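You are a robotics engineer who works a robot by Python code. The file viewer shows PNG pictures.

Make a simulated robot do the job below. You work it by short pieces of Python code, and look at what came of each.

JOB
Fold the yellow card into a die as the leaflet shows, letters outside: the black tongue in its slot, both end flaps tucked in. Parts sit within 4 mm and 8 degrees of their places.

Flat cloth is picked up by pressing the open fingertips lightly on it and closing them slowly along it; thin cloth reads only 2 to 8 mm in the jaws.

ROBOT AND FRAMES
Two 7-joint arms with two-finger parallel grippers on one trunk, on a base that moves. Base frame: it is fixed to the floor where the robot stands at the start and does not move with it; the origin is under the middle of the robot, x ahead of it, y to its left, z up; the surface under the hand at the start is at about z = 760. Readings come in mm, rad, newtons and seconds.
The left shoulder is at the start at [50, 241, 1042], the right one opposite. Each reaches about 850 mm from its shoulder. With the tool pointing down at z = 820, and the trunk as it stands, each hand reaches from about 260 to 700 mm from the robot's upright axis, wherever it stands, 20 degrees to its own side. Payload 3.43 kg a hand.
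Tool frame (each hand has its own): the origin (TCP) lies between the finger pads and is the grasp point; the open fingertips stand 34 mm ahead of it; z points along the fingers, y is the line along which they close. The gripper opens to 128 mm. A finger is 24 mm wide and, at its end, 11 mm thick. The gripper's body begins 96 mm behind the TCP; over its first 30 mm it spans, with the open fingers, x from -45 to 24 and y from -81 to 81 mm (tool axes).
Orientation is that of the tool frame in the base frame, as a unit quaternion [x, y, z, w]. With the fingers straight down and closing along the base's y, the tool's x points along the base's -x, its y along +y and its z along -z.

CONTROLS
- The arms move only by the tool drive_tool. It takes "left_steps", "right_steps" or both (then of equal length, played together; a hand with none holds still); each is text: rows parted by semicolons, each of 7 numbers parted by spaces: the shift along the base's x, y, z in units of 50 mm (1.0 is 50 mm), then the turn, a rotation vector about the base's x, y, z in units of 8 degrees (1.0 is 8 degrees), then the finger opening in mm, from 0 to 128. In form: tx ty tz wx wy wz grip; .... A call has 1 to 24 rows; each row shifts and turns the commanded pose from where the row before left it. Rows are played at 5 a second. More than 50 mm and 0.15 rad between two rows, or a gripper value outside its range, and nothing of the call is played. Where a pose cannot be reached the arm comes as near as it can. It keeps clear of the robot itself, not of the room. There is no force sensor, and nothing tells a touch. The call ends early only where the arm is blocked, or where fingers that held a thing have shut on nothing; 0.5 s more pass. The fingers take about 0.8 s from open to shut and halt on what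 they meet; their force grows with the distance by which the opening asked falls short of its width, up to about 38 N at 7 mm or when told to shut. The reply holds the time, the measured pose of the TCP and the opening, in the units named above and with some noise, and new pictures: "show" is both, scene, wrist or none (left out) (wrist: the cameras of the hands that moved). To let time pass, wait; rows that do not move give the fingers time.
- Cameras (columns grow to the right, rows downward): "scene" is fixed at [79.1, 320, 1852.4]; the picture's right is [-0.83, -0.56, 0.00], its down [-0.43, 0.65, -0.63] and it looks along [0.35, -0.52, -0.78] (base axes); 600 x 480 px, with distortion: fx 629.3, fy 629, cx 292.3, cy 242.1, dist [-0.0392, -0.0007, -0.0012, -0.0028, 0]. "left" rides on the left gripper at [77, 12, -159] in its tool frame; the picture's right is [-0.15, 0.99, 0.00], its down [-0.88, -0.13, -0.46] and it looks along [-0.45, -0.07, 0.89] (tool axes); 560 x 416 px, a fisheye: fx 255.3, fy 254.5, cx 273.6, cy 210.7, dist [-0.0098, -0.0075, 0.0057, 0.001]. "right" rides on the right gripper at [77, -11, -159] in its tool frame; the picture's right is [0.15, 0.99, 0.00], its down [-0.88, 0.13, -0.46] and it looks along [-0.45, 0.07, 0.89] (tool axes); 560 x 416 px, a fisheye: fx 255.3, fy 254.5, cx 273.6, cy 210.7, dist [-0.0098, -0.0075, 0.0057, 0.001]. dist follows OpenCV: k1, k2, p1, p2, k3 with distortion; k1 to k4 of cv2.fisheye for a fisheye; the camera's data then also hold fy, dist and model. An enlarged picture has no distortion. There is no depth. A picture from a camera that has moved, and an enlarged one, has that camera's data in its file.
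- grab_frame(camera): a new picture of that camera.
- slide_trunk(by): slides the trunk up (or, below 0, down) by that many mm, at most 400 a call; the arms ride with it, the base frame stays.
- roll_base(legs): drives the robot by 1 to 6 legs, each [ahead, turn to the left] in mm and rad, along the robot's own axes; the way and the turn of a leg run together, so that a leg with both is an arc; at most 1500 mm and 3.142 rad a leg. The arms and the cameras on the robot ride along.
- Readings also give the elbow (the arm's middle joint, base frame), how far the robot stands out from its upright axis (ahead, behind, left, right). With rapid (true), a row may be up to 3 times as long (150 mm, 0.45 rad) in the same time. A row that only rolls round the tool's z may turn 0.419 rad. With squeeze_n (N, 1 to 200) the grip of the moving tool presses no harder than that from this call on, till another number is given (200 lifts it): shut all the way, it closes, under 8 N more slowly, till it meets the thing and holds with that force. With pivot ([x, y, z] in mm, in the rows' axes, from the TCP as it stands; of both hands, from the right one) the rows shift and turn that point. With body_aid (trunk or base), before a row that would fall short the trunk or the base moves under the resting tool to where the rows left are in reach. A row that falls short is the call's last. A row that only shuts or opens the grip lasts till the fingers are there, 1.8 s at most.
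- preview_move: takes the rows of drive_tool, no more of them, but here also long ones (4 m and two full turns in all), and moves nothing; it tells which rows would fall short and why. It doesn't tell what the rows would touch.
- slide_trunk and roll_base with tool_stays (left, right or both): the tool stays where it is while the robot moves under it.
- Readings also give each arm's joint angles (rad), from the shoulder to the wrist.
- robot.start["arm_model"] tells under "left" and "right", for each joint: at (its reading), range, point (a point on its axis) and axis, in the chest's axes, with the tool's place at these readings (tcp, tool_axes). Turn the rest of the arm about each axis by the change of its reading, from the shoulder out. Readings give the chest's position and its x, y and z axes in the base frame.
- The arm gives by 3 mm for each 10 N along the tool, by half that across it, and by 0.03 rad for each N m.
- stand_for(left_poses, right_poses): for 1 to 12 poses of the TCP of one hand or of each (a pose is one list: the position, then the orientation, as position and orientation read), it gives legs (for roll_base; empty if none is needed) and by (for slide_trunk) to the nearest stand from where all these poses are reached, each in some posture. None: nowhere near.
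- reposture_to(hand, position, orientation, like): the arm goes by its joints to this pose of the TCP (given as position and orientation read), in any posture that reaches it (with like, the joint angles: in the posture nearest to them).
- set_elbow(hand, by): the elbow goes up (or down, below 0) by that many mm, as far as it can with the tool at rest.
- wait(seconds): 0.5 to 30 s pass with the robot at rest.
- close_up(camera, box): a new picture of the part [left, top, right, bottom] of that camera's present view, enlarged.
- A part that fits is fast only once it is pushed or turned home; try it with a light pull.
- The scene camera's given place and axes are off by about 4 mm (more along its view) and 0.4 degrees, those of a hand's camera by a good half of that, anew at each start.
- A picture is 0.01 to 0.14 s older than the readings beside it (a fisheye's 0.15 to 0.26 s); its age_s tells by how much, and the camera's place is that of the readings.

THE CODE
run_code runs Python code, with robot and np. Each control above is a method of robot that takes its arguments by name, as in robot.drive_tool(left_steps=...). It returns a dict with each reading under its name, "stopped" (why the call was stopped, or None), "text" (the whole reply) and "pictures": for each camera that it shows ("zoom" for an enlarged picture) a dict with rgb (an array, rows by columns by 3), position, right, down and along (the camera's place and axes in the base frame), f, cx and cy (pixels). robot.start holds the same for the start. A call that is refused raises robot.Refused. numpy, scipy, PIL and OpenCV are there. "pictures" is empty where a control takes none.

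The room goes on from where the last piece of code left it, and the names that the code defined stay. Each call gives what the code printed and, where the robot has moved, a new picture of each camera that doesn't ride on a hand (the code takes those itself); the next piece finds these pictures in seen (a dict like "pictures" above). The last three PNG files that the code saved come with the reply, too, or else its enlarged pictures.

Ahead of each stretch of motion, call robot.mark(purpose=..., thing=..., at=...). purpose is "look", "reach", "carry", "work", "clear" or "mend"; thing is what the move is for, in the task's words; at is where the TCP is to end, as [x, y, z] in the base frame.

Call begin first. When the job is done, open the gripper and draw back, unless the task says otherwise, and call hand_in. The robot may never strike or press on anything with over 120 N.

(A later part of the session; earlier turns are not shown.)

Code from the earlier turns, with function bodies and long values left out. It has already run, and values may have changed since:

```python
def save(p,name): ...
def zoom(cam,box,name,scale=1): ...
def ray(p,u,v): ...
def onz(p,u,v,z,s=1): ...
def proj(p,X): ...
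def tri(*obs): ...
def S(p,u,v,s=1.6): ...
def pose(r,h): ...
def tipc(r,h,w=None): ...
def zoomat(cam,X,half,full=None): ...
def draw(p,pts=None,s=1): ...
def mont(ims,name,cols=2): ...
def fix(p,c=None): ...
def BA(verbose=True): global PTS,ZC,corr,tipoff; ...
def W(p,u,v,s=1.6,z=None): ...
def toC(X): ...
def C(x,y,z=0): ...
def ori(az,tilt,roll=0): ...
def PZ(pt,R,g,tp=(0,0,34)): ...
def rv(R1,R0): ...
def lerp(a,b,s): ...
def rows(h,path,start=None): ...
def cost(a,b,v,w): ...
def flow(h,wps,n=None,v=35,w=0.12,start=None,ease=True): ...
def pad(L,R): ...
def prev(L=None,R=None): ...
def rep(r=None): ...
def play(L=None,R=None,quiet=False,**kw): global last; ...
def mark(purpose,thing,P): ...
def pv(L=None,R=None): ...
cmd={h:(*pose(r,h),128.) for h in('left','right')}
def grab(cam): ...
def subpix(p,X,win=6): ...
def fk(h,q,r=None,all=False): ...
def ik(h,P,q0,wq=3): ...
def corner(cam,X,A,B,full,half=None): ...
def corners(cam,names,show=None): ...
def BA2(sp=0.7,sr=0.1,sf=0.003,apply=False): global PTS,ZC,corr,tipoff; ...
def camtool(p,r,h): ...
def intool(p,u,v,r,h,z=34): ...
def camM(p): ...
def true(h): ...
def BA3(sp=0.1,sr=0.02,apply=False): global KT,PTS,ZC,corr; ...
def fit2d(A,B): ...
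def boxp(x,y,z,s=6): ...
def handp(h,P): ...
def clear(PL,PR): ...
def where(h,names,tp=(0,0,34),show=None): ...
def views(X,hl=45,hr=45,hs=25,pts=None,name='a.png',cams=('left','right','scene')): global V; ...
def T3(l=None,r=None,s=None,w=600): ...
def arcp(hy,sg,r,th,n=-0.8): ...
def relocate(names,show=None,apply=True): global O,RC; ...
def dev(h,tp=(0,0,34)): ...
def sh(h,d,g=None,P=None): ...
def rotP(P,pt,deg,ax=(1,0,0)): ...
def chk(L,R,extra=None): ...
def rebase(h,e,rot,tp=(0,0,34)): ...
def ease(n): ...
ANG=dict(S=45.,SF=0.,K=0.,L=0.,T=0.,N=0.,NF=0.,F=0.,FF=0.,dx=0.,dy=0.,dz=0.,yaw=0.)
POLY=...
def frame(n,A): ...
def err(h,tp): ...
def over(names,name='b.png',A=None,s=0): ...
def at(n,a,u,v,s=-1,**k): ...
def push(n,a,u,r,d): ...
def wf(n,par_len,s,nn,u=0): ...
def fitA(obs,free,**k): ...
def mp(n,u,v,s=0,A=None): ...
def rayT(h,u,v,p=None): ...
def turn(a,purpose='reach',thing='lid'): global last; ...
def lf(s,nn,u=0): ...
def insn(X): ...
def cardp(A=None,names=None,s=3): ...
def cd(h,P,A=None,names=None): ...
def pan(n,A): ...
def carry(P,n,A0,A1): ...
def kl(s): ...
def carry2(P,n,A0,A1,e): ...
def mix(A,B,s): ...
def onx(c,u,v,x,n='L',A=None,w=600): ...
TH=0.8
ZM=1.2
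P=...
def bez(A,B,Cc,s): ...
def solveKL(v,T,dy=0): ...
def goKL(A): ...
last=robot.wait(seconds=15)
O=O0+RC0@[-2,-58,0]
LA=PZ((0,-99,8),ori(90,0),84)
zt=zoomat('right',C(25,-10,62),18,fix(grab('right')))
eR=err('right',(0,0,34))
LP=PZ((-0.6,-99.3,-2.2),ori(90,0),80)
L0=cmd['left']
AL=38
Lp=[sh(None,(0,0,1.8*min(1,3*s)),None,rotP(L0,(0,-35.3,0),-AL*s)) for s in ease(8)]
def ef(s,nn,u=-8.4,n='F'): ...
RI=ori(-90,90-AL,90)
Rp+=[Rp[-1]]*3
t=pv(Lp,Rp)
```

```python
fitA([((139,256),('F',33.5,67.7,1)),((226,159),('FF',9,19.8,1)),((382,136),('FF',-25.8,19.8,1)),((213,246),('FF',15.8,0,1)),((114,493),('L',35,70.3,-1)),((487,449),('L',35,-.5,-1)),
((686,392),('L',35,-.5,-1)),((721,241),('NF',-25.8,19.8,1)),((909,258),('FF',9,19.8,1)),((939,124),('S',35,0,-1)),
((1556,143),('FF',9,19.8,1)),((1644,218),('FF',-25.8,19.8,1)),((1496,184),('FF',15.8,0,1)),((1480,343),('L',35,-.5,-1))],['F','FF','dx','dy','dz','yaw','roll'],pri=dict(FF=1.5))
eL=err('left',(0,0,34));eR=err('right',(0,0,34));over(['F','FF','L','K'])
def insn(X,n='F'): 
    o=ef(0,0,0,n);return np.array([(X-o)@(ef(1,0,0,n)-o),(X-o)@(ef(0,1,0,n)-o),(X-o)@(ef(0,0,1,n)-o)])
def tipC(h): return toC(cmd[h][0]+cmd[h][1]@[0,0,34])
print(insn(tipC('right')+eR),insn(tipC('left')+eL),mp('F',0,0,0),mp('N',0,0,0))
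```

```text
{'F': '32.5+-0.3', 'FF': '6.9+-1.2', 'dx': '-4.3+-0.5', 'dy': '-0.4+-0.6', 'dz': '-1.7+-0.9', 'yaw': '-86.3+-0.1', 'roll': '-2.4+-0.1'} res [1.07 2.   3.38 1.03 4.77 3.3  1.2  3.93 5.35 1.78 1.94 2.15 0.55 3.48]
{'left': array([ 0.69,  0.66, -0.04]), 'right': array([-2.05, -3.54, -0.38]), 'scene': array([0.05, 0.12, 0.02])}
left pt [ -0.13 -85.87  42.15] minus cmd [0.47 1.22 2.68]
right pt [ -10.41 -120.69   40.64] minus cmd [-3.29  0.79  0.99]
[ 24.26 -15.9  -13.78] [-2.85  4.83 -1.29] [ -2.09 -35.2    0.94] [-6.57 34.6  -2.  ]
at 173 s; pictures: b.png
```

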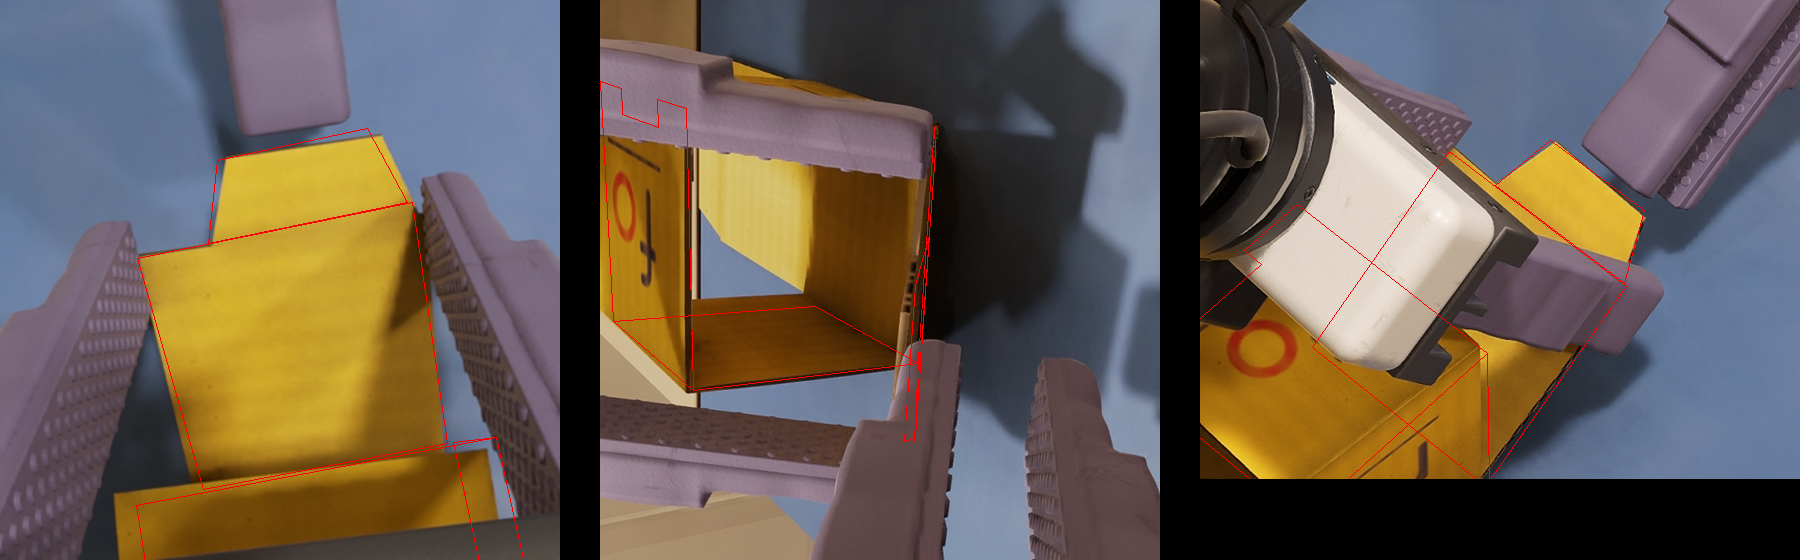

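```python
ANG.update(F=38.,FF=0.,dx=-.4,dy=1.,dz=0.,yaw=-89.7,roll=0.)
fitA([((139,256),('F',33.5,67.7,1)),((226,159),('FF',9,19.8,1)),((382,136),('FF',-25.8,19.8,1)),((213,246),('FF',15.8,0,1)),((114,493),('L',35,70.3,-1)),((487,449),('L',35,-.5,-1)),
((686,392),('L',35,-.5,-1)),((721,241),('N',-33.5,67.7,1)),((909,258),('FF',9,19.8,1)),((939,124),('S',35,0,-1)),
((1556,143),('FF',9,19.8,1)),((1644,218),('FF',-25.8,19.8,1)),((1496,184),('FF',15.8,0,1)),((1480,343),('L',35,-.5,-1))],['F','FF','dx','dy','dz','yaw','roll'],pri=dict(FF=1.5))
eL=err('left',(0,0,34));eR=err('right',(0,0,34));over(['F','FF','L','K'])
print(insn(tipC('right')+eR),insn(tipC('left')+eL),mp('F',0,0,0),mp('N',0,0,0))
```

```text
{'F': '34.9+-0.3', 'FF': '3.8+-1.2', 'dx': '-1.9+-0.5', 'dy': '1.4+-0.6', 'dz': '1.7+-0.9', 'yaw': '-88.7+-0.1', 'roll': '-0.2+-0.1'} res [0.83 0.87 1.22 0.55 1.58 2.04 1.83 0.39 5.95 3.87 0.96 0.91 0.35 1.6 ]
{'left': array([ 0.38,  0.18, -1.09]), 'right': array([-3.33, -2.52,  0.75]), 'scene': array([0.12, 0.09, 0.01])}
left pt [ -0.45 -86.35  41.09] minus cmd [0.15 0.74 1.62]
right pt [ -11.69 -119.66   41.77] minus cmd [-4.57  1.81  2.13]
[ 24.47 -17.62 -12.67] [-2.96  0.82 -0.64] [ -1.04 -33.6    3.03] [-2.68 36.38  2.77]
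at 173 s; pictures: b.png
```

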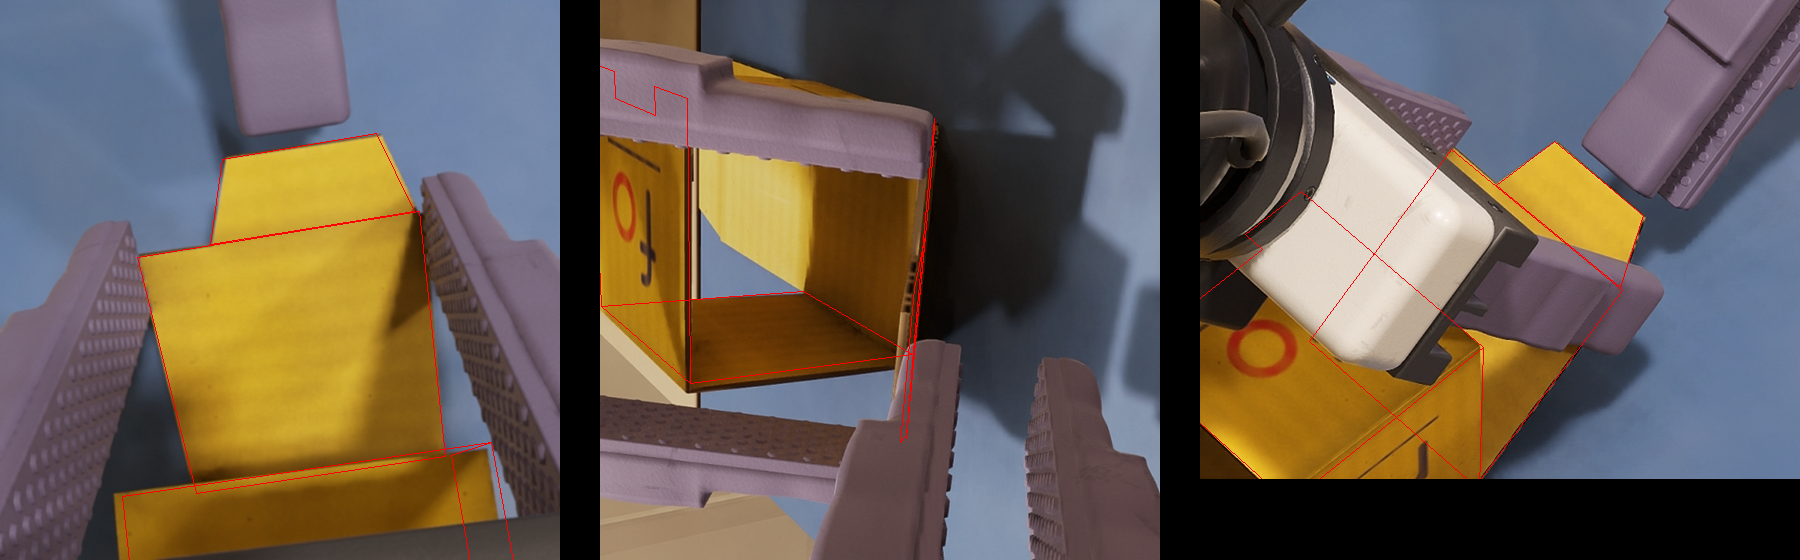

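```python
ANG.update(F=38.,FF=0.,dx=-.4,dy=1.,dz=0.,yaw=-89.7,roll=0.)
fitA([((139,256),('F',33.5,67.7,1)),((226,159),('FF',9,19.8,1)),((382,136),('FF',-25.8,19.8,1)),((213,246),('FF',15.8,0,1)),((114,493),('L',35,70.3,-1)),((487,449),('L',35,-.8,-1)),
((686,392),('L',35,-.8,-1)),((721,241),('N',-33.5,67.7,1)),((901,314),('FF',9,19.8,1)),
((1556,143),('FF',9,19.8,1)),((1644,218),('FF',-25.8,19.8,1)),((1496,184),('FF',15.8,0,1)),((1480,343),('L',35,-.8,-1))],['F','FF','dx','dy','dz','yaw','roll'],pri=dict(FF=1.5))
eL=err('left',(0,0,34));eR=err('right',(0,0,34));over(['F','FF','L','K'])
print(insn(tipC('right')+eR),insn(tipC('left')+eL),mp('F',0,0,0),mp('N',0,0,0))
```

```text
{'F': '35.7+-0.4', 'FF': '0.6+-1.2', 'dx': '-0.3+-0.5', 'dy': '1.5+-0.6', 'dz': '2.2+-0.9', 'yaw': '-90.2+-0.1', 'roll': '-0.4+-0.1'} res [0.31 0.1  0.41 0.35 0.36 0.71 1.09 0.79 0.42 0.38 0.34 0.18 0.96]
{'left': array([-0.22,  0.49,  0.01]), 'right': array([ 1.4 , -4.49,  1.88]), 'scene': array([-0.05,  0.16, -0.08])}
left pt [ -1.04 -86.04  42.19] minus cmd [-0.44  1.05  2.72]
right pt [  -6.96 -121.63   42.91] minus cmd [ 0.16 -0.15  3.26]
[ 26.34 -20.32  -6.17] [-2.83  0.12 -0.39] [ -0.45 -33.51   3.63] [-0.17 36.49  3.09]
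at 173 s; pictures: b.png
```

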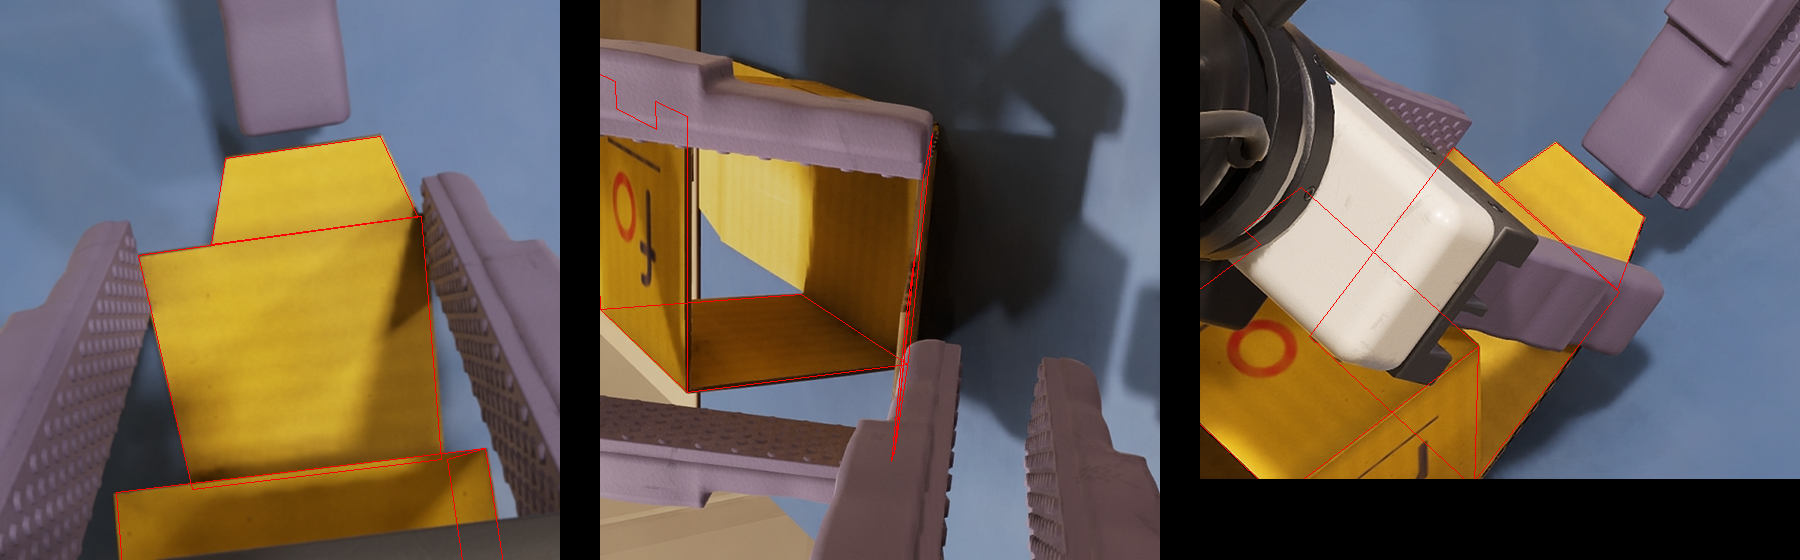

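```python
eR=np.array([0,0.8,2.2]);RI=ori(-90,90-36.2,90);UF=-7.5
Rp=[PZ(ef(s,n,UF)-eR,RI,20.5) for s,n in[(25,-24),(24,-24.5),(20,-24.5),(15,-23.5),(14,-17.5),(12,-12.5),(9,-8),(6,-4),(4,1),(2.5,5),(0.5,6.3),(-1.5,6.5)]];Rp+=[Rp[-1]]*3
chk(None,Rp)
mark('work','right end flap',Rp[-1]);play(None,Rp)
views(C(*ef(-10,5,0)),75,65,32)
```

```text
{'all': 0.0, 'body': 97.0, 'zL': 114.0, 'zR': 41.0} pipes 185 leaflet 87 rows 15
left tip [  0.18 -86.99  42.01] err [0.78 0.1  2.54] rot [ 0.45 -0.11 -0.14] g 65.8 q [ 1.86  0.4  -2.06  1.61 -1.1   0.56 -0.32]
right tip [ -8.14 -84.45  48.67] err [ 0.   -0.32  2.75] rot [-0.01  0.13 -0.17] g 20.5 q [ 1.44  0.6  -1.59  1.15 -0.68  1.28  0.05]
at 176 s; pictures: scene, a.png
```

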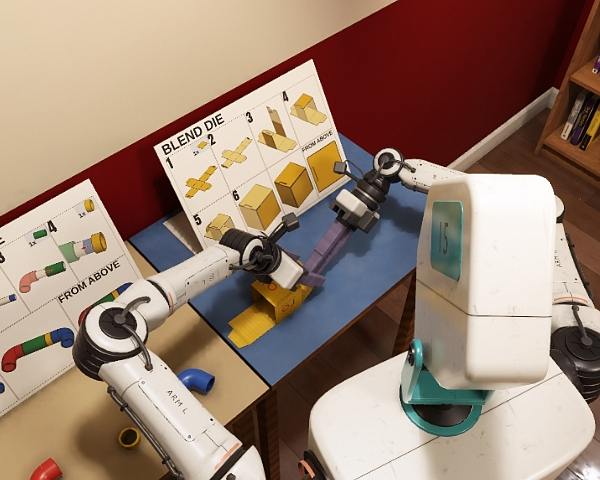

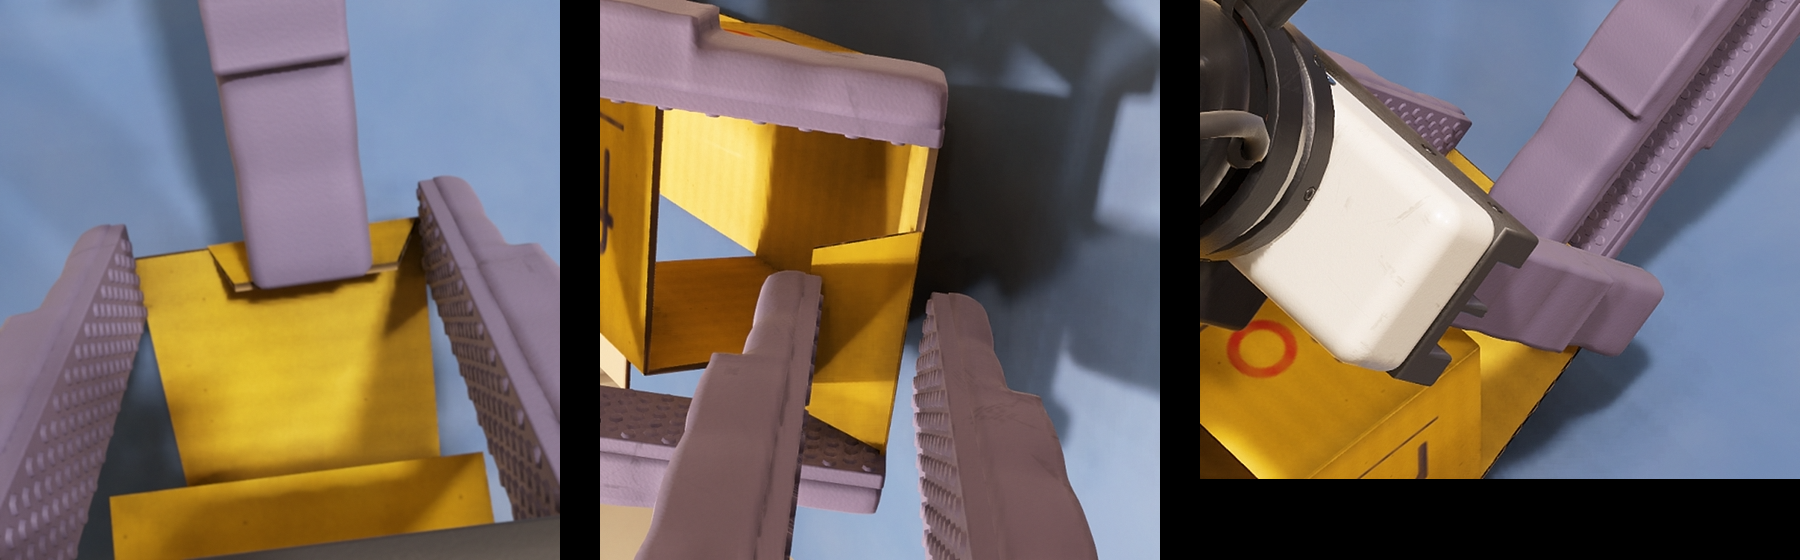

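```python
for q in[(921,231),(887,447),(813,248),(929,294),(820,278)]:
    o,d=rayT('right',q[0]-600,q[1]);print(q,[o+d*(z-o[2])/d[2] for z in(32,34,37)])
A=dict(ANG);ANG.update(FF=95.)
fitA([((135,259),('F',33.5,67.7,1)),((234,285),('FF',9,19.8,-1)),((397,262),('FF',-25.8,19.8,-1)),((208,245),('FF',15.8,-.5,-1)),((109,497),('L',35,70.3,-1)),((482,453),('L',35,-.8,-1)),
((813,248),('FF',9,19.8,-1)),((921,231),('FF',15.8,-.8,-1)),((887,447),('FF',-32.5,-.8,-1)),((644,375),('L',35,-.8,-1)),((1480,343),('L',35,-.8,-1))],['F','FF','dx','dy','dz'],pri=dict(F=.5,dx=.5,dy=.5,dz=.5))
e=err('right',(0,0,34));print(insn(tipC('right')+e))
```

```text
(921, 231) [array([24.45,  6.7 , 32.  ]), array([23.89,  6.88, 34.  ]), array([23.05,  7.14, 37.  ])]
(887, 447) [array([-23.29,   7.34,  32.  ]), array([-24.34,   7.52,  34.  ]), array([-25.93,   7.79,  37.  ])]
(813, 248) [array([ 18.06, -13.54,  32.  ]), array([ 17.43, -13.58,  34.  ]), array([ 16.49, -13.63,  37.  ])]
(929, 294) [array([12.05, 10.4 , 32.  ]), array([11.36, 10.61, 34.  ]), array([10.33, 10.93, 37.  ])]
(820, 278) [array([ 12.2 , -11.45,  32.  ]), array([ 11.51, -11.47,  34.  ]), array([ 10.48, -11.49,  37.  ])]
{'F': '36.1+-0.3', 'FF': '97.1+-0.9', 'dx': '0.1+-0.3', 'dy': '1.2+-0.3', 'dz': '2.4+-0.4'} res [0.69 0.28 0.48 0.27 0.54 0.87 0.56 0.33 0.43 0.4  0.29]
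{'left': array([0.38, 0.02, 0.38]), 'right': array([-0.89, -2.28,  1.87]), 'scene': array([-0.14,  0.19, -0.16])}
right pt [ -8.24 -85.21  50.05] minus cmd [-0.09 -1.09  4.12]
[ 0.86  6.46 -8.03]
at 176 s; pictures: none, as the robot has not moved
```

```python
ds=ef(1,0)-ef(0,0);dn=ef(0,1)-ef(0,0)
Rp=[sh('right',a*ds+b*dn) for a,b in[(-2,.5),(-4,1.3),(-6,2.0),(-8.5,2.4),(-11,2.4)]];Rp+=[Rp[-1]]
mark('work','right end flap',Rp[-1]);play(None,Rp,quiet=True)
LB=PZ((0.5,4,50),ori(90,38),88)
Lp=[sh('left',(0,0,0),88)]*2;Lp+=flow('left',[LB],n=6,start=Lp[-1]);Lp+=[LB]*2
print([cd('left',P) for P in Lp])
mark('reach','die',LB);play(Lp)
views(C(0,-50,50),100,75,40)
```

```text
[10.1, 10.1, 8.7, 8.7, 8.6, 8.4, 8.3, 8.2, 8.2, 8.2]
left tip [-0.1   4.13 50.6 ] err [-0.6   0.13  0.6 ] rot [ 0.19 -0.14  0.12] g 88.2 q [ 1.91  0.69 -2.07  1.82 -1.12  0.61 -0.41]
right tip [ -7.75 -73.76  43.97] err [0.35 0.11 2.67] rot [-0.02  0.18 -0.27] g 20.9 q [ 1.43  0.59 -1.6   1.16 -0.69  1.26  0.06]
at 180 s; pictures: scene, a.png
```

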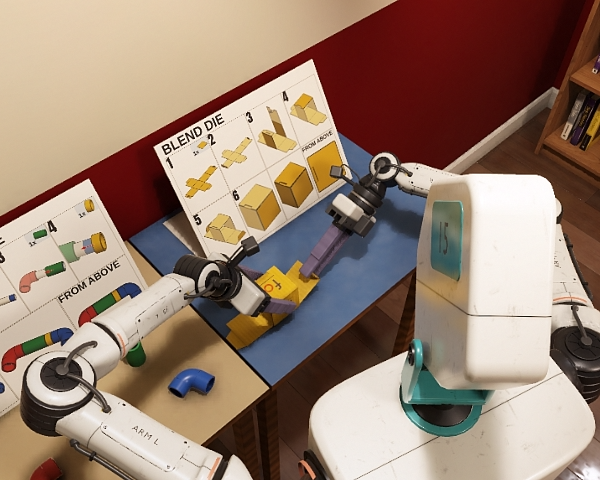

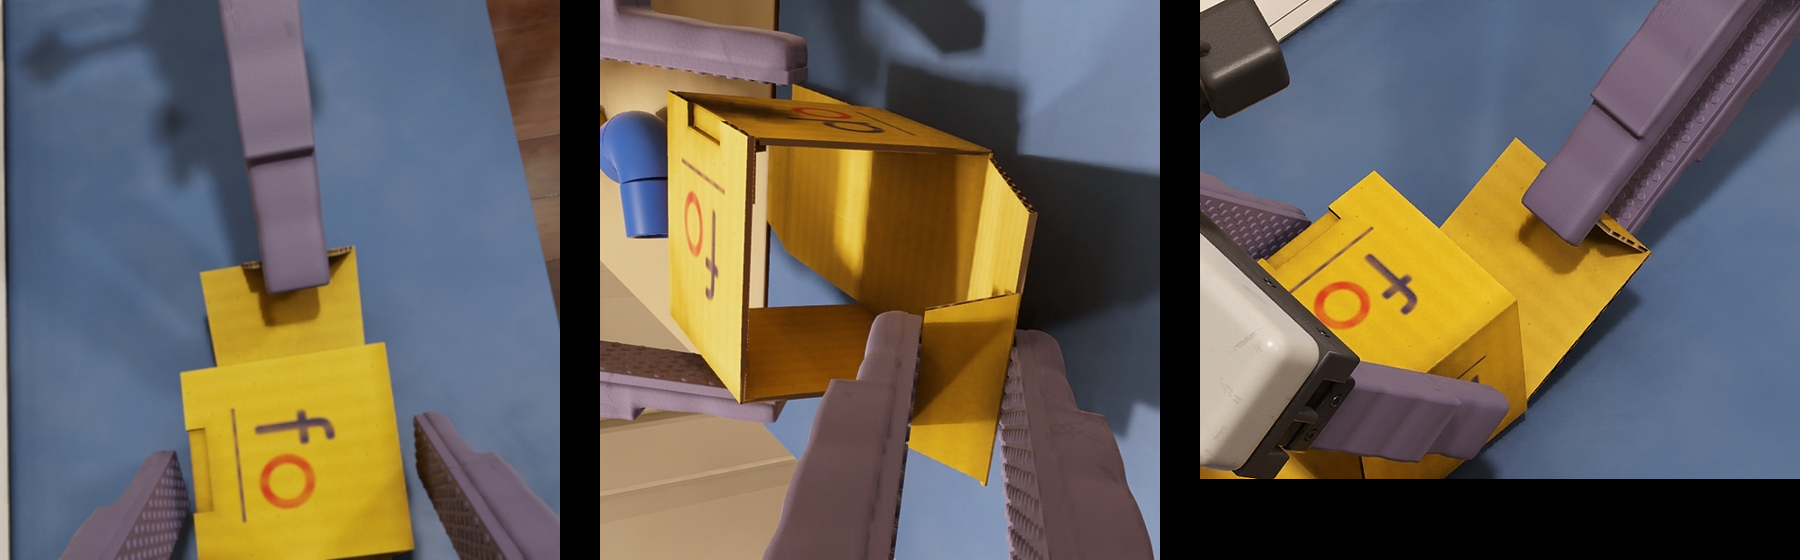

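```python
ANG.update(FF=106.,dz=0.,roll=0.,F=38.)
fitA([((200,272),('F',33.5,67.7,1)),((355,245),('F',-33.5,68.5,0)),((180,373),('L',35,70.3,-1)),((385,342),('L',35,-.8,-1)),((413,550),('L',-35,-.8,-1)),
((925,310),('FF',9,19.8,-1)),((1019,294),('FF',15.8,-.8,-1)),((985,486),('FF',-32.5,-.8,-1)),((1037,214),('F',33.5,68.5,-1)),((739,404),('L',35,-.8,-1)),((747,138),('L',35,70.3,-1)),((668,91),('L',-35,70.3,-1)),((992,154),('S',35,0,-1)),
((1516,137),('F',33.5,68,0)),((1650,252),('F',-33.5,68.5,0)),((1374,171),('L',35,70.3,-1)),((1518,300),('L',35,-.8,-1))],['F','FF','dx','dy','yaw'])
eL=err('left',(0,0,34));eR=err('right',(0,0,34));print(insn(tipC('right')+eR))
P=sh('left',(ANG['dx']-0.2-tipC('left')[0]-eL[0],0,0),0);print(tipC('left'),toC(P[0]-cmd['left'][0]+O))
mark('reach','die',P);play([P,P,P],squeeze_n=12)
views(C(0,-50,50),100,75,40);over(['F','FF','L','K'])
```

```text
{'F': '29.6+-0.2', 'FF': '98.8+-2.8', 'dx': '4.6+-0.4', 'dy': '5.0+-0.4', 'yaw': '-91.3+-0.1'} res [2.   2.75 2.55 1.41 1.1  0.09 0.56 1.68 0.75 2.2  2.28 3.01 1.5  1.88 3.1  3.02 1.5 ]
{'left': array([  2.09,  -4.12, -12.1 ]), 'right': array([ 3.72, -2.88, -7.63]), 'scene': array([-0.23,  0.28, -0.5 ])}
Traceback (most recent call last):
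  File "code110", line 2, in <module>
    fitA([((200,272),('F',33.5,67.7,1)),((355,245),('F',-33.5,68.5,0)),((180,373),('L',35,70.3,-1)),((385,342),('L',35,-.8,-1)),((413,550),('L',-35,-.8,-1)),
    ~~~~^^^^^^^^^^^^^^^^^^^^^^^^^^^^^^^^^^^^^^^^^^^^^^^^^^^^^^^^^^^^^^^^^^^^^^^^^^^^^^^^^^^^^^^^^^^^^^^^^^^^^^^^^^^^^^^^^^^^^^^^^^^^^^^^^^^^^^^^^^^^^^^^^^^^^
  File "code53", line 4, in fitA
    if max(np.linalg.norm(v) for v in SFT.values())>6: ANG.update(A);raise RuntimeError('bad fit')
                                                                     ^^^^^^^^^^^^^^^^^^^^^^^^^^^^^
RuntimeError: bad fit
at 180 s; pictures: none, as the robot has not moved
```

```python
OB=[((200,272),('F',33.5,67.7,1)),((355,245),('F',-33.5,68.5,0)),((180,373),('L',35,70.3,-1)),((385,342),('L',35,-.8,-1)),((413,550),('L',-35,-.8,-1)),
((925,310),('FF',9,19.8,-1)),((1019,294),('FF',15.8,-.8,-1)),((985,486),('FF',-32.5,-.8,-1)),((1037,214),('F',33.5,68.5,-1)),((739,404),('L',35,-.8,-1)),((747,138),('L',35,70.3,-1)),((668,91),('L',-35,70.3,-1)),((992,154),('S',35,0,-1)),
((1516,137),('F',33.5,68,0)),((1650,252),('F',-33.5,68.5,0)),((1374,171),('L',35,70.3,-1)),((1518,300),('L',35,-.8,-1))]
fitA(OB,['F','FF','dx','dy','yaw','dz','roll','pitch'])
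eL=err('left',(0,0,34));eR=err('right',(0,0,34));print(insn(tipC('right')+eR),mp('F',0,0,0),mp('N',0,0,0),mp('NF',0,19.8,0))
over(['F','FF','L','K'])
```

```text
{'F': '26.0+-0.2', 'FF': '99.8+-2.9', 'dx': '-0.3+-0.6', 'dy': '5.5+-0.6', 'yaw': '-90.6+-0.1', 'dz': '5.6+-0.9', 'roll': '-4.2+-0.2', 'pitch': '-0.6+-0.2'} res [0.41 0.72 0.14 0.3  0.76 0.11 0.68 0.71 0.57 0.67 0.38 0.38 0.66 0.46 0.09 0.09 0.51]
{'left': array([-1.62,  1.28, -0.86]), 'right': array([-0.28,  0.04, -0.61]), 'scene': array([ 0.08, -0.05,  0.06])}
left pt [-0.11  4.78 51.16] minus cmd [-0.61  0.78  1.16]
right pt [ -8.98 -73.15  43.59] minus cmd [-0.87  0.71  2.29]
[-12.87   7.47  -8.17] [ -0.66 -29.34   9.33] [ 0.05 40.47  4.25] [  0.95 128.03  -2.12]
at 180 s; pictures: b.png
```

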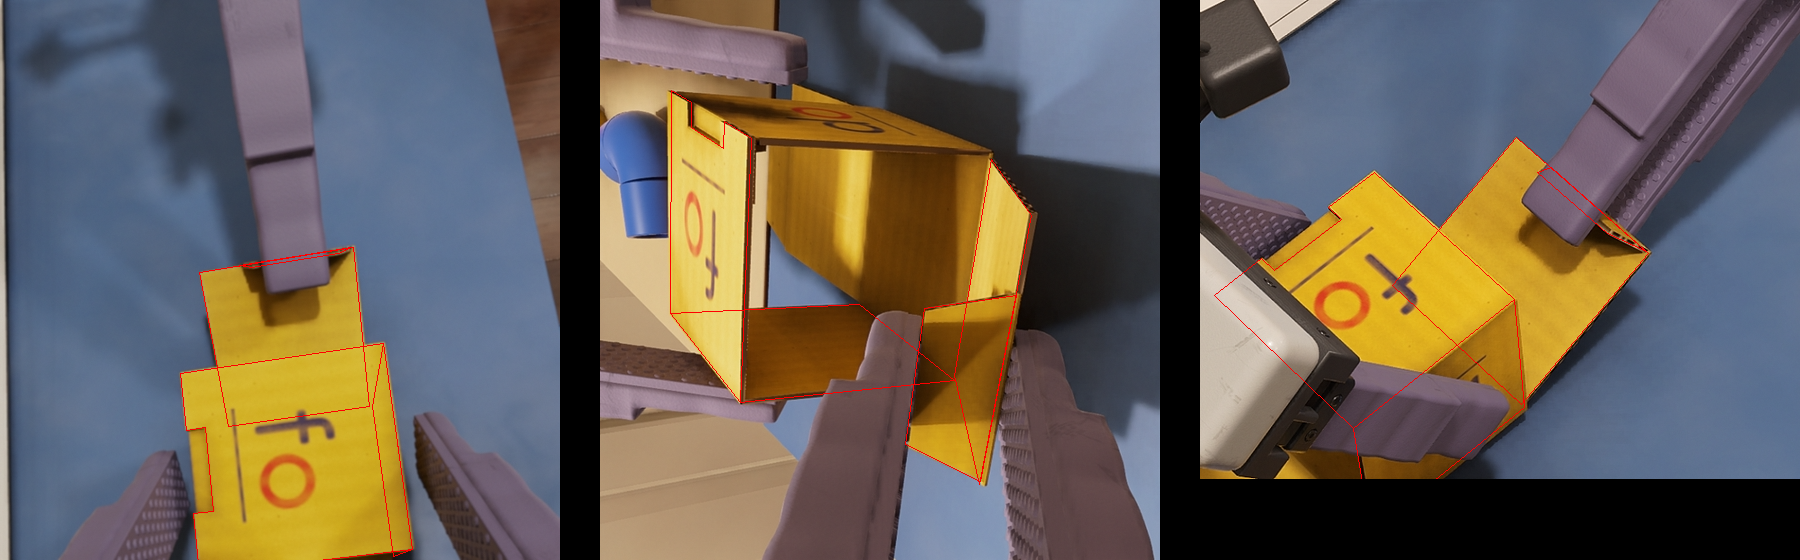

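```python
Rp=flow('right',[sh('right',(0,0,-8.6))],n=4)
P=sh('left',(0.3,0,0),0)
mark('reach','die',P);play([cmd['left']]*4+[P]*3,Rp,squeeze_n=12)
ANG.update(F=30.,dz=0.,roll=0.,pitch=0.)
views(C(0,-50,45),100,75,40)
```

```text
left tip [-0.08  4.04 50.6 ] err [-0.88  0.04  0.6 ] rot [ 0.19 -0.14  0.12] g 70.8 q [ 1.91  0.69 -2.07  1.82 -1.12  0.61 -0.41]
right tip [ -8.28 -72.44  34.67] err [-0.18  1.42  1.97] rot [-0.02  0.18 -0.27] g 20.5 q [ 1.42  0.59 -1.6   1.16 -0.69  1.25  0.04]
at 183 s; pictures: scene, a.png
```

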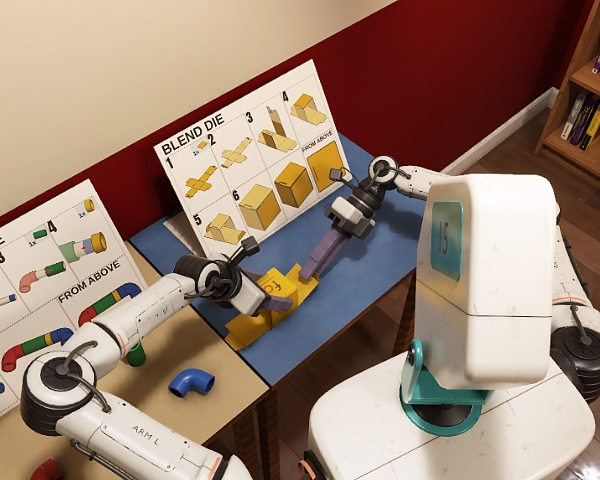

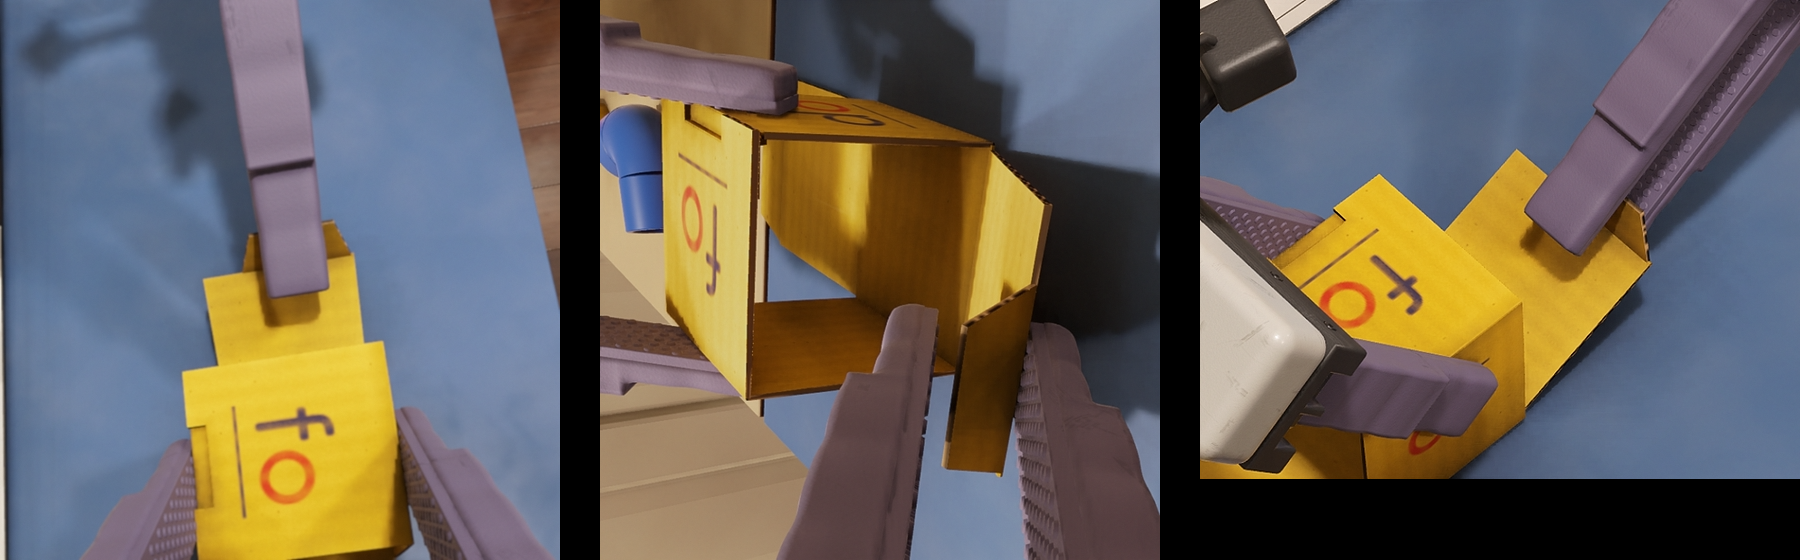

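```python
views(ef(0,0),hl=60,hr=50,hs=70)
ANG['FF']=55
over(['F','FF','L'])
mont([draw(fix(grab(c))) for c in('left','right','scene')],'c.png',3)
```

```text
at 183 s; pictures: a.png, b.png, c.png
```

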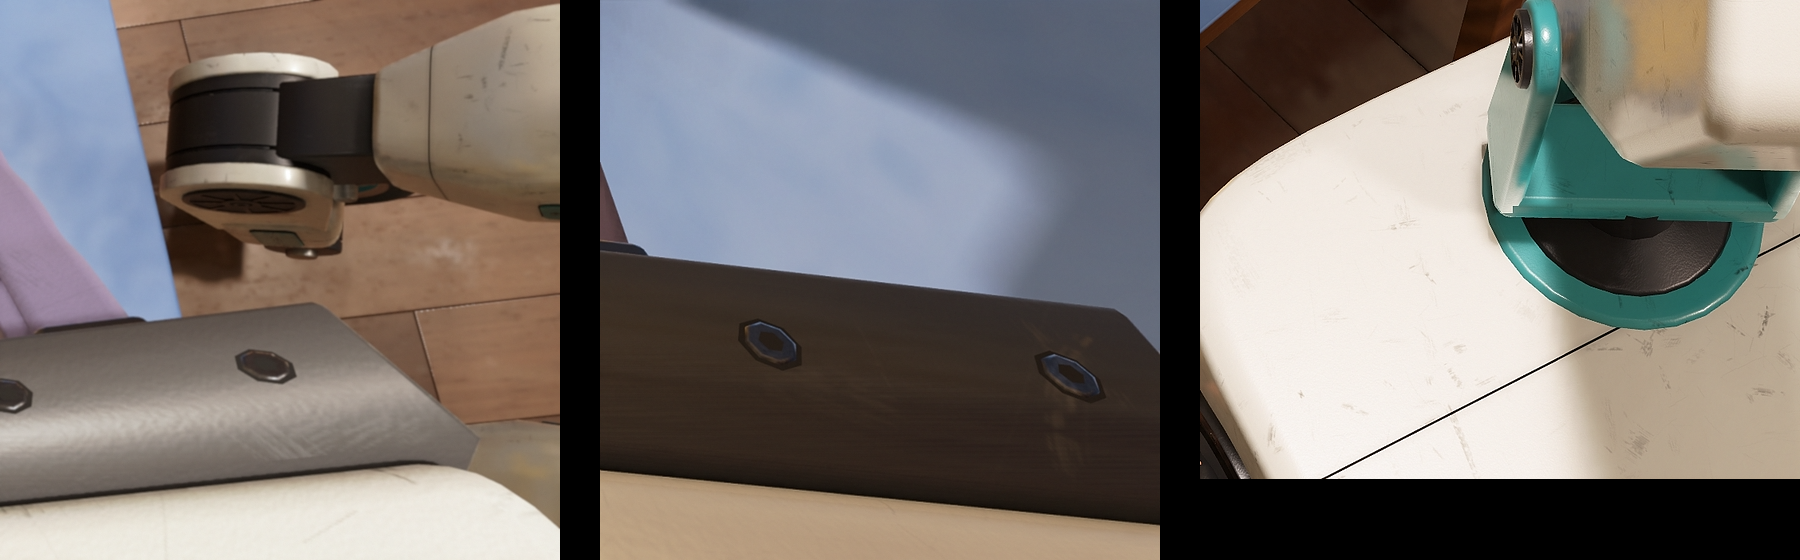

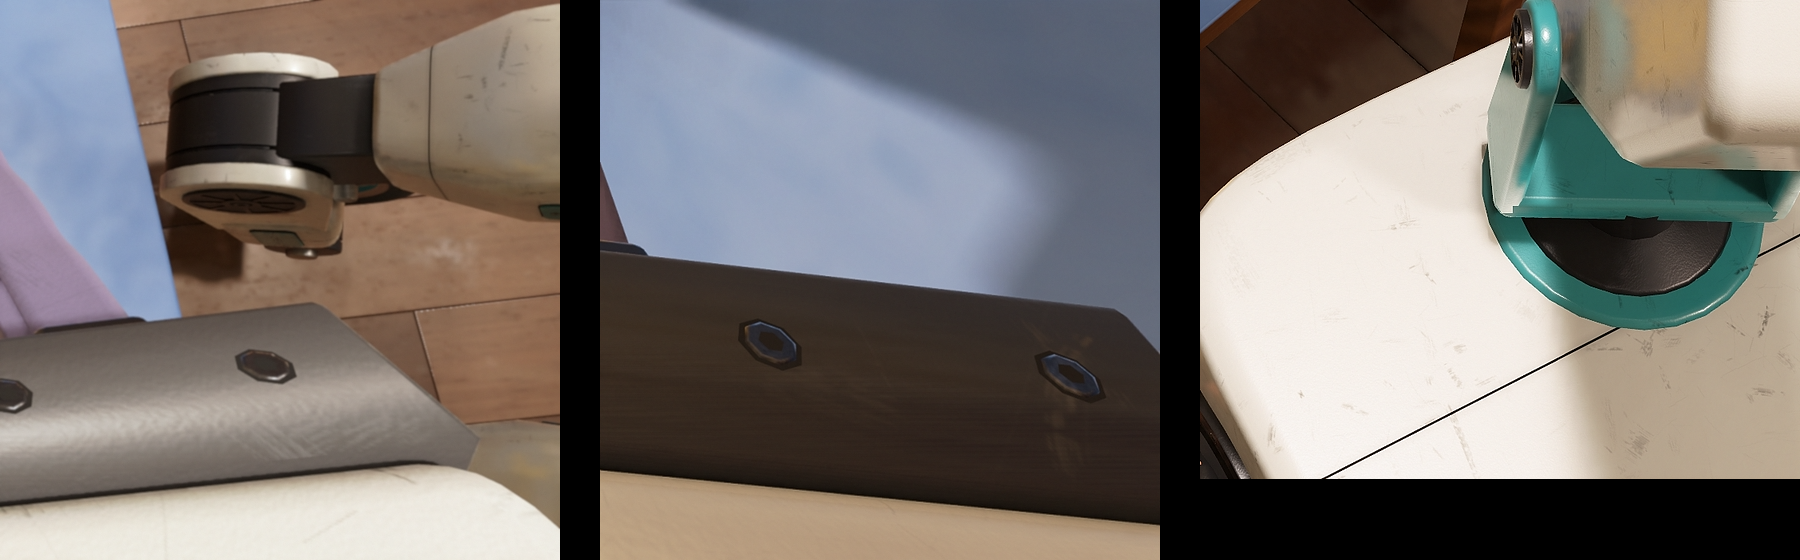

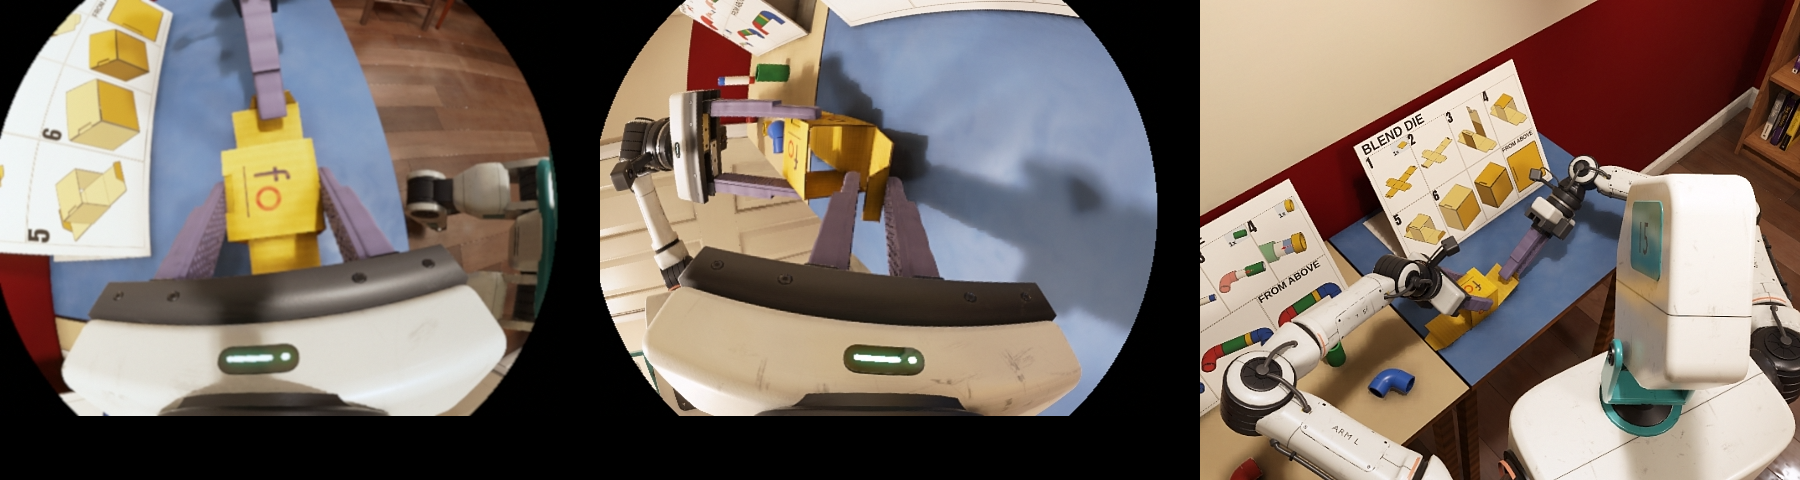

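```python
views(C(*ef(-10,15)),hl=55,hr=70,hs=28)
over(['F','FF','L'])
print(POLY)
```

```text
{'S': [[(-35, 0), (-35, 67.5), (35, 67.5), (35, 0)]], 'SF': [[(-31, 0), (-31, 15.5), (31, 15.5), (31, 0)], [(-14.4, 4.8), (-14.4, 8.2), (14.4, 8.2), (14.4, 4.8)]], 'K': [[(-35, 0), (-35, 70), (35, 70), (35, 0)]], 'L': [[(-35, 0), (-35, 70.3), (-14.5, 70.3), (-14.5, 63.6), (14.5, 63.6), (14.5, 70.3), (35, 70.3), (35, 0)]], 'T': [[(-13.1, 0), (-13.1, 6.5), (-7.9, 13.7), (7.9, 13.7), (13.1, 6.5), (13.1, 0)]], 'N': [[(-33.5, 0), (-33.5, 67.7), (33.5, 67.7), (33.5, 0)]], 'NF': [[(-32.5, 0), (-25.8, 19.8), (9, 19.8), (15.8, 0)]], 'F': [[(-33.5, 0), (-33.5, 67.7), (33.5, 67.7), (33.5, 0)]], 'FF': [[(-32.5, 0), (-25.8, 19.8), (9, 19.8), (15.8, 0)]]}
at 183 s; pictures: a.png, b.png
```

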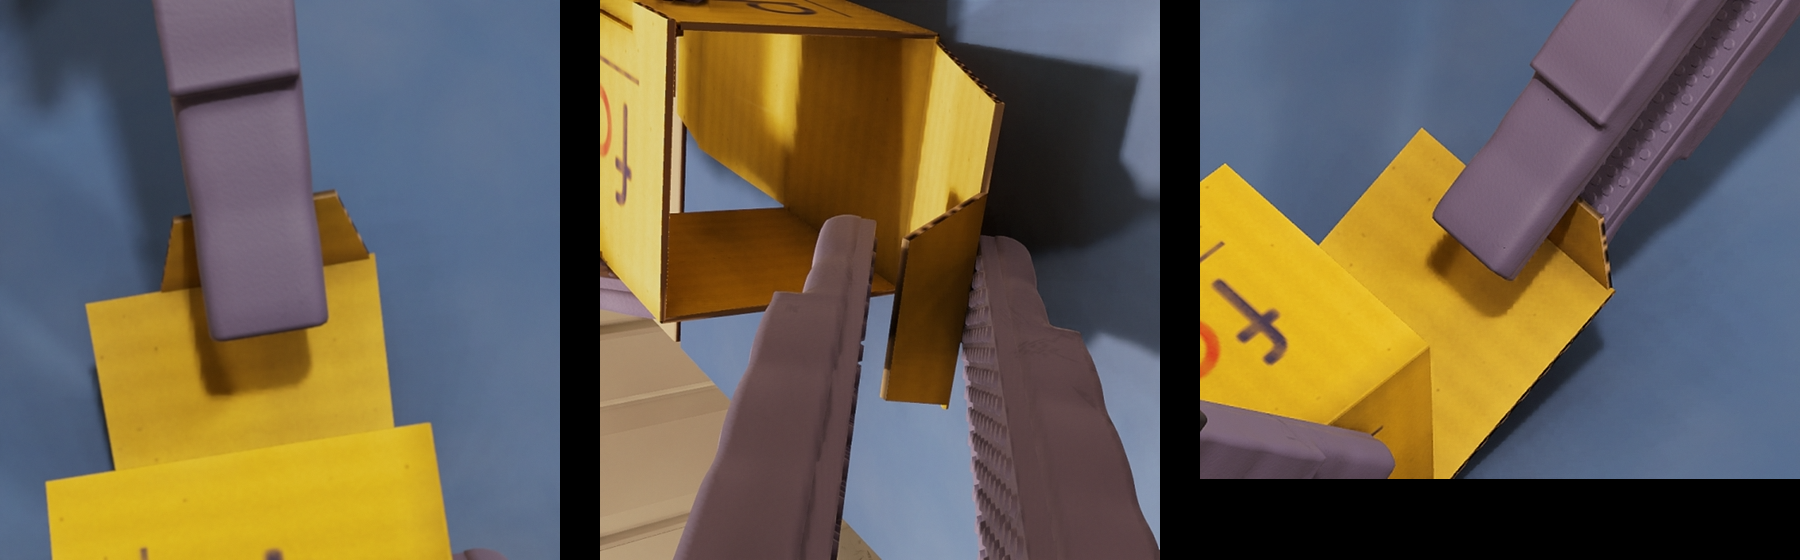

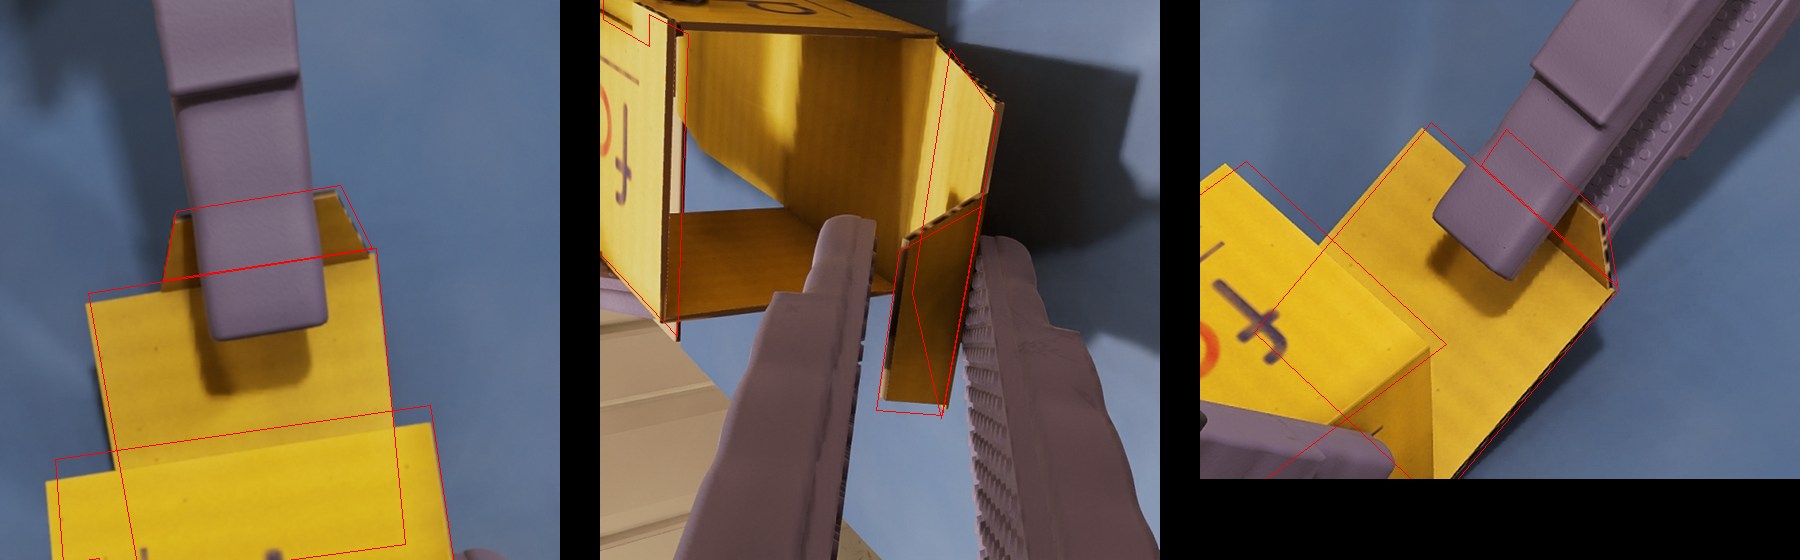

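```python
fitA([((86,303),('F',33.5,67.7,1)),((374,254),('F',-33.5,67.7,1)),((46,481),('L',35,70.3,-1)),((430,423),('L',35,-.8,-1)),((334,191),('FF',-25.8,19.8,-1)),((175,216),('FF',9,19.8,-1)),
((997,101),('F',33.5,67.7,1)),((660,322),('L',35,-.8,-1)),((668,17),('L',35,70.3,-1)),((903,238),('FF',9,19.8,1)),((881,397),('FF',-25.8,19.8,1)),
((1422,128),('F',33.5,67.7,1)),((1612,291),('F',-33.5,67.7,1)),((1225,164),('L',35,70.3,-1)),((1430,346),('L',35,-.8,-1))],['F','FF','dx','dy','dz','yaw','roll','pitch'],pri={'dz':1,'roll':3,'pitch':3})
e=err('right',(0,0,34));eL=err('left',(0,0,34))
over(['F','FF','L','S','SF','K'])
print(insn(tipC('right')+e))
for k in [('L',35,35,-1),('L',35,35,1),('F',0,0,0),('F',0,68,0),('SF',31,0,0),('N',0,0,0)]: print(k,mp(*k))
print(ZM,TH)
```

```text
{'F': '25.4+-0.3', 'FF': '55.3+-1.0', 'dx': '0.6+-0.5', 'dy': '8.2+-0.5', 'dz': '0.2+-0.7', 'yaw': '-90.5+-0.1', 'roll': '-1.6+-0.2', 'pitch': '-0.6+-0.2'} res [0.1  0.52 0.3  0.4  0.36 0.54 0.29 0.45 0.32 0.45 0.36 0.49 0.29 0.21 0.41]
{'left': array([-1.24,  1.36, -1.09]), 'right': array([-0.91, -0.55, -0.83]), 'scene': array([ 0.09, -0.03,  0.06])}
right pt [ -8.74 -72.31  33.69] minus cmd [-0.64  1.55  0.99]
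left pt [ 0.3   4.69 50.9 ] minus cmd [-0.5   0.69  0.9 ]
[-13.15   7.06  -8.99]
('L', 35, 35, -1) [  0.57 -24.75  73.13]
('L', 35, 35, 1) [  0.55 -24.79  71.53]
('F', 0, 0, 0) [  0.3  -26.72   2.42]
('F', 0, 68, 0) [  0.11 -87.32  33.26]
('SF', 31, 0, 0) [ 36.1  -21.13  69.89]
('N', 0, 0, 0) [ 0.89 43.26  0.47]
1.2 0.8
at 183 s; pictures: b.png
```

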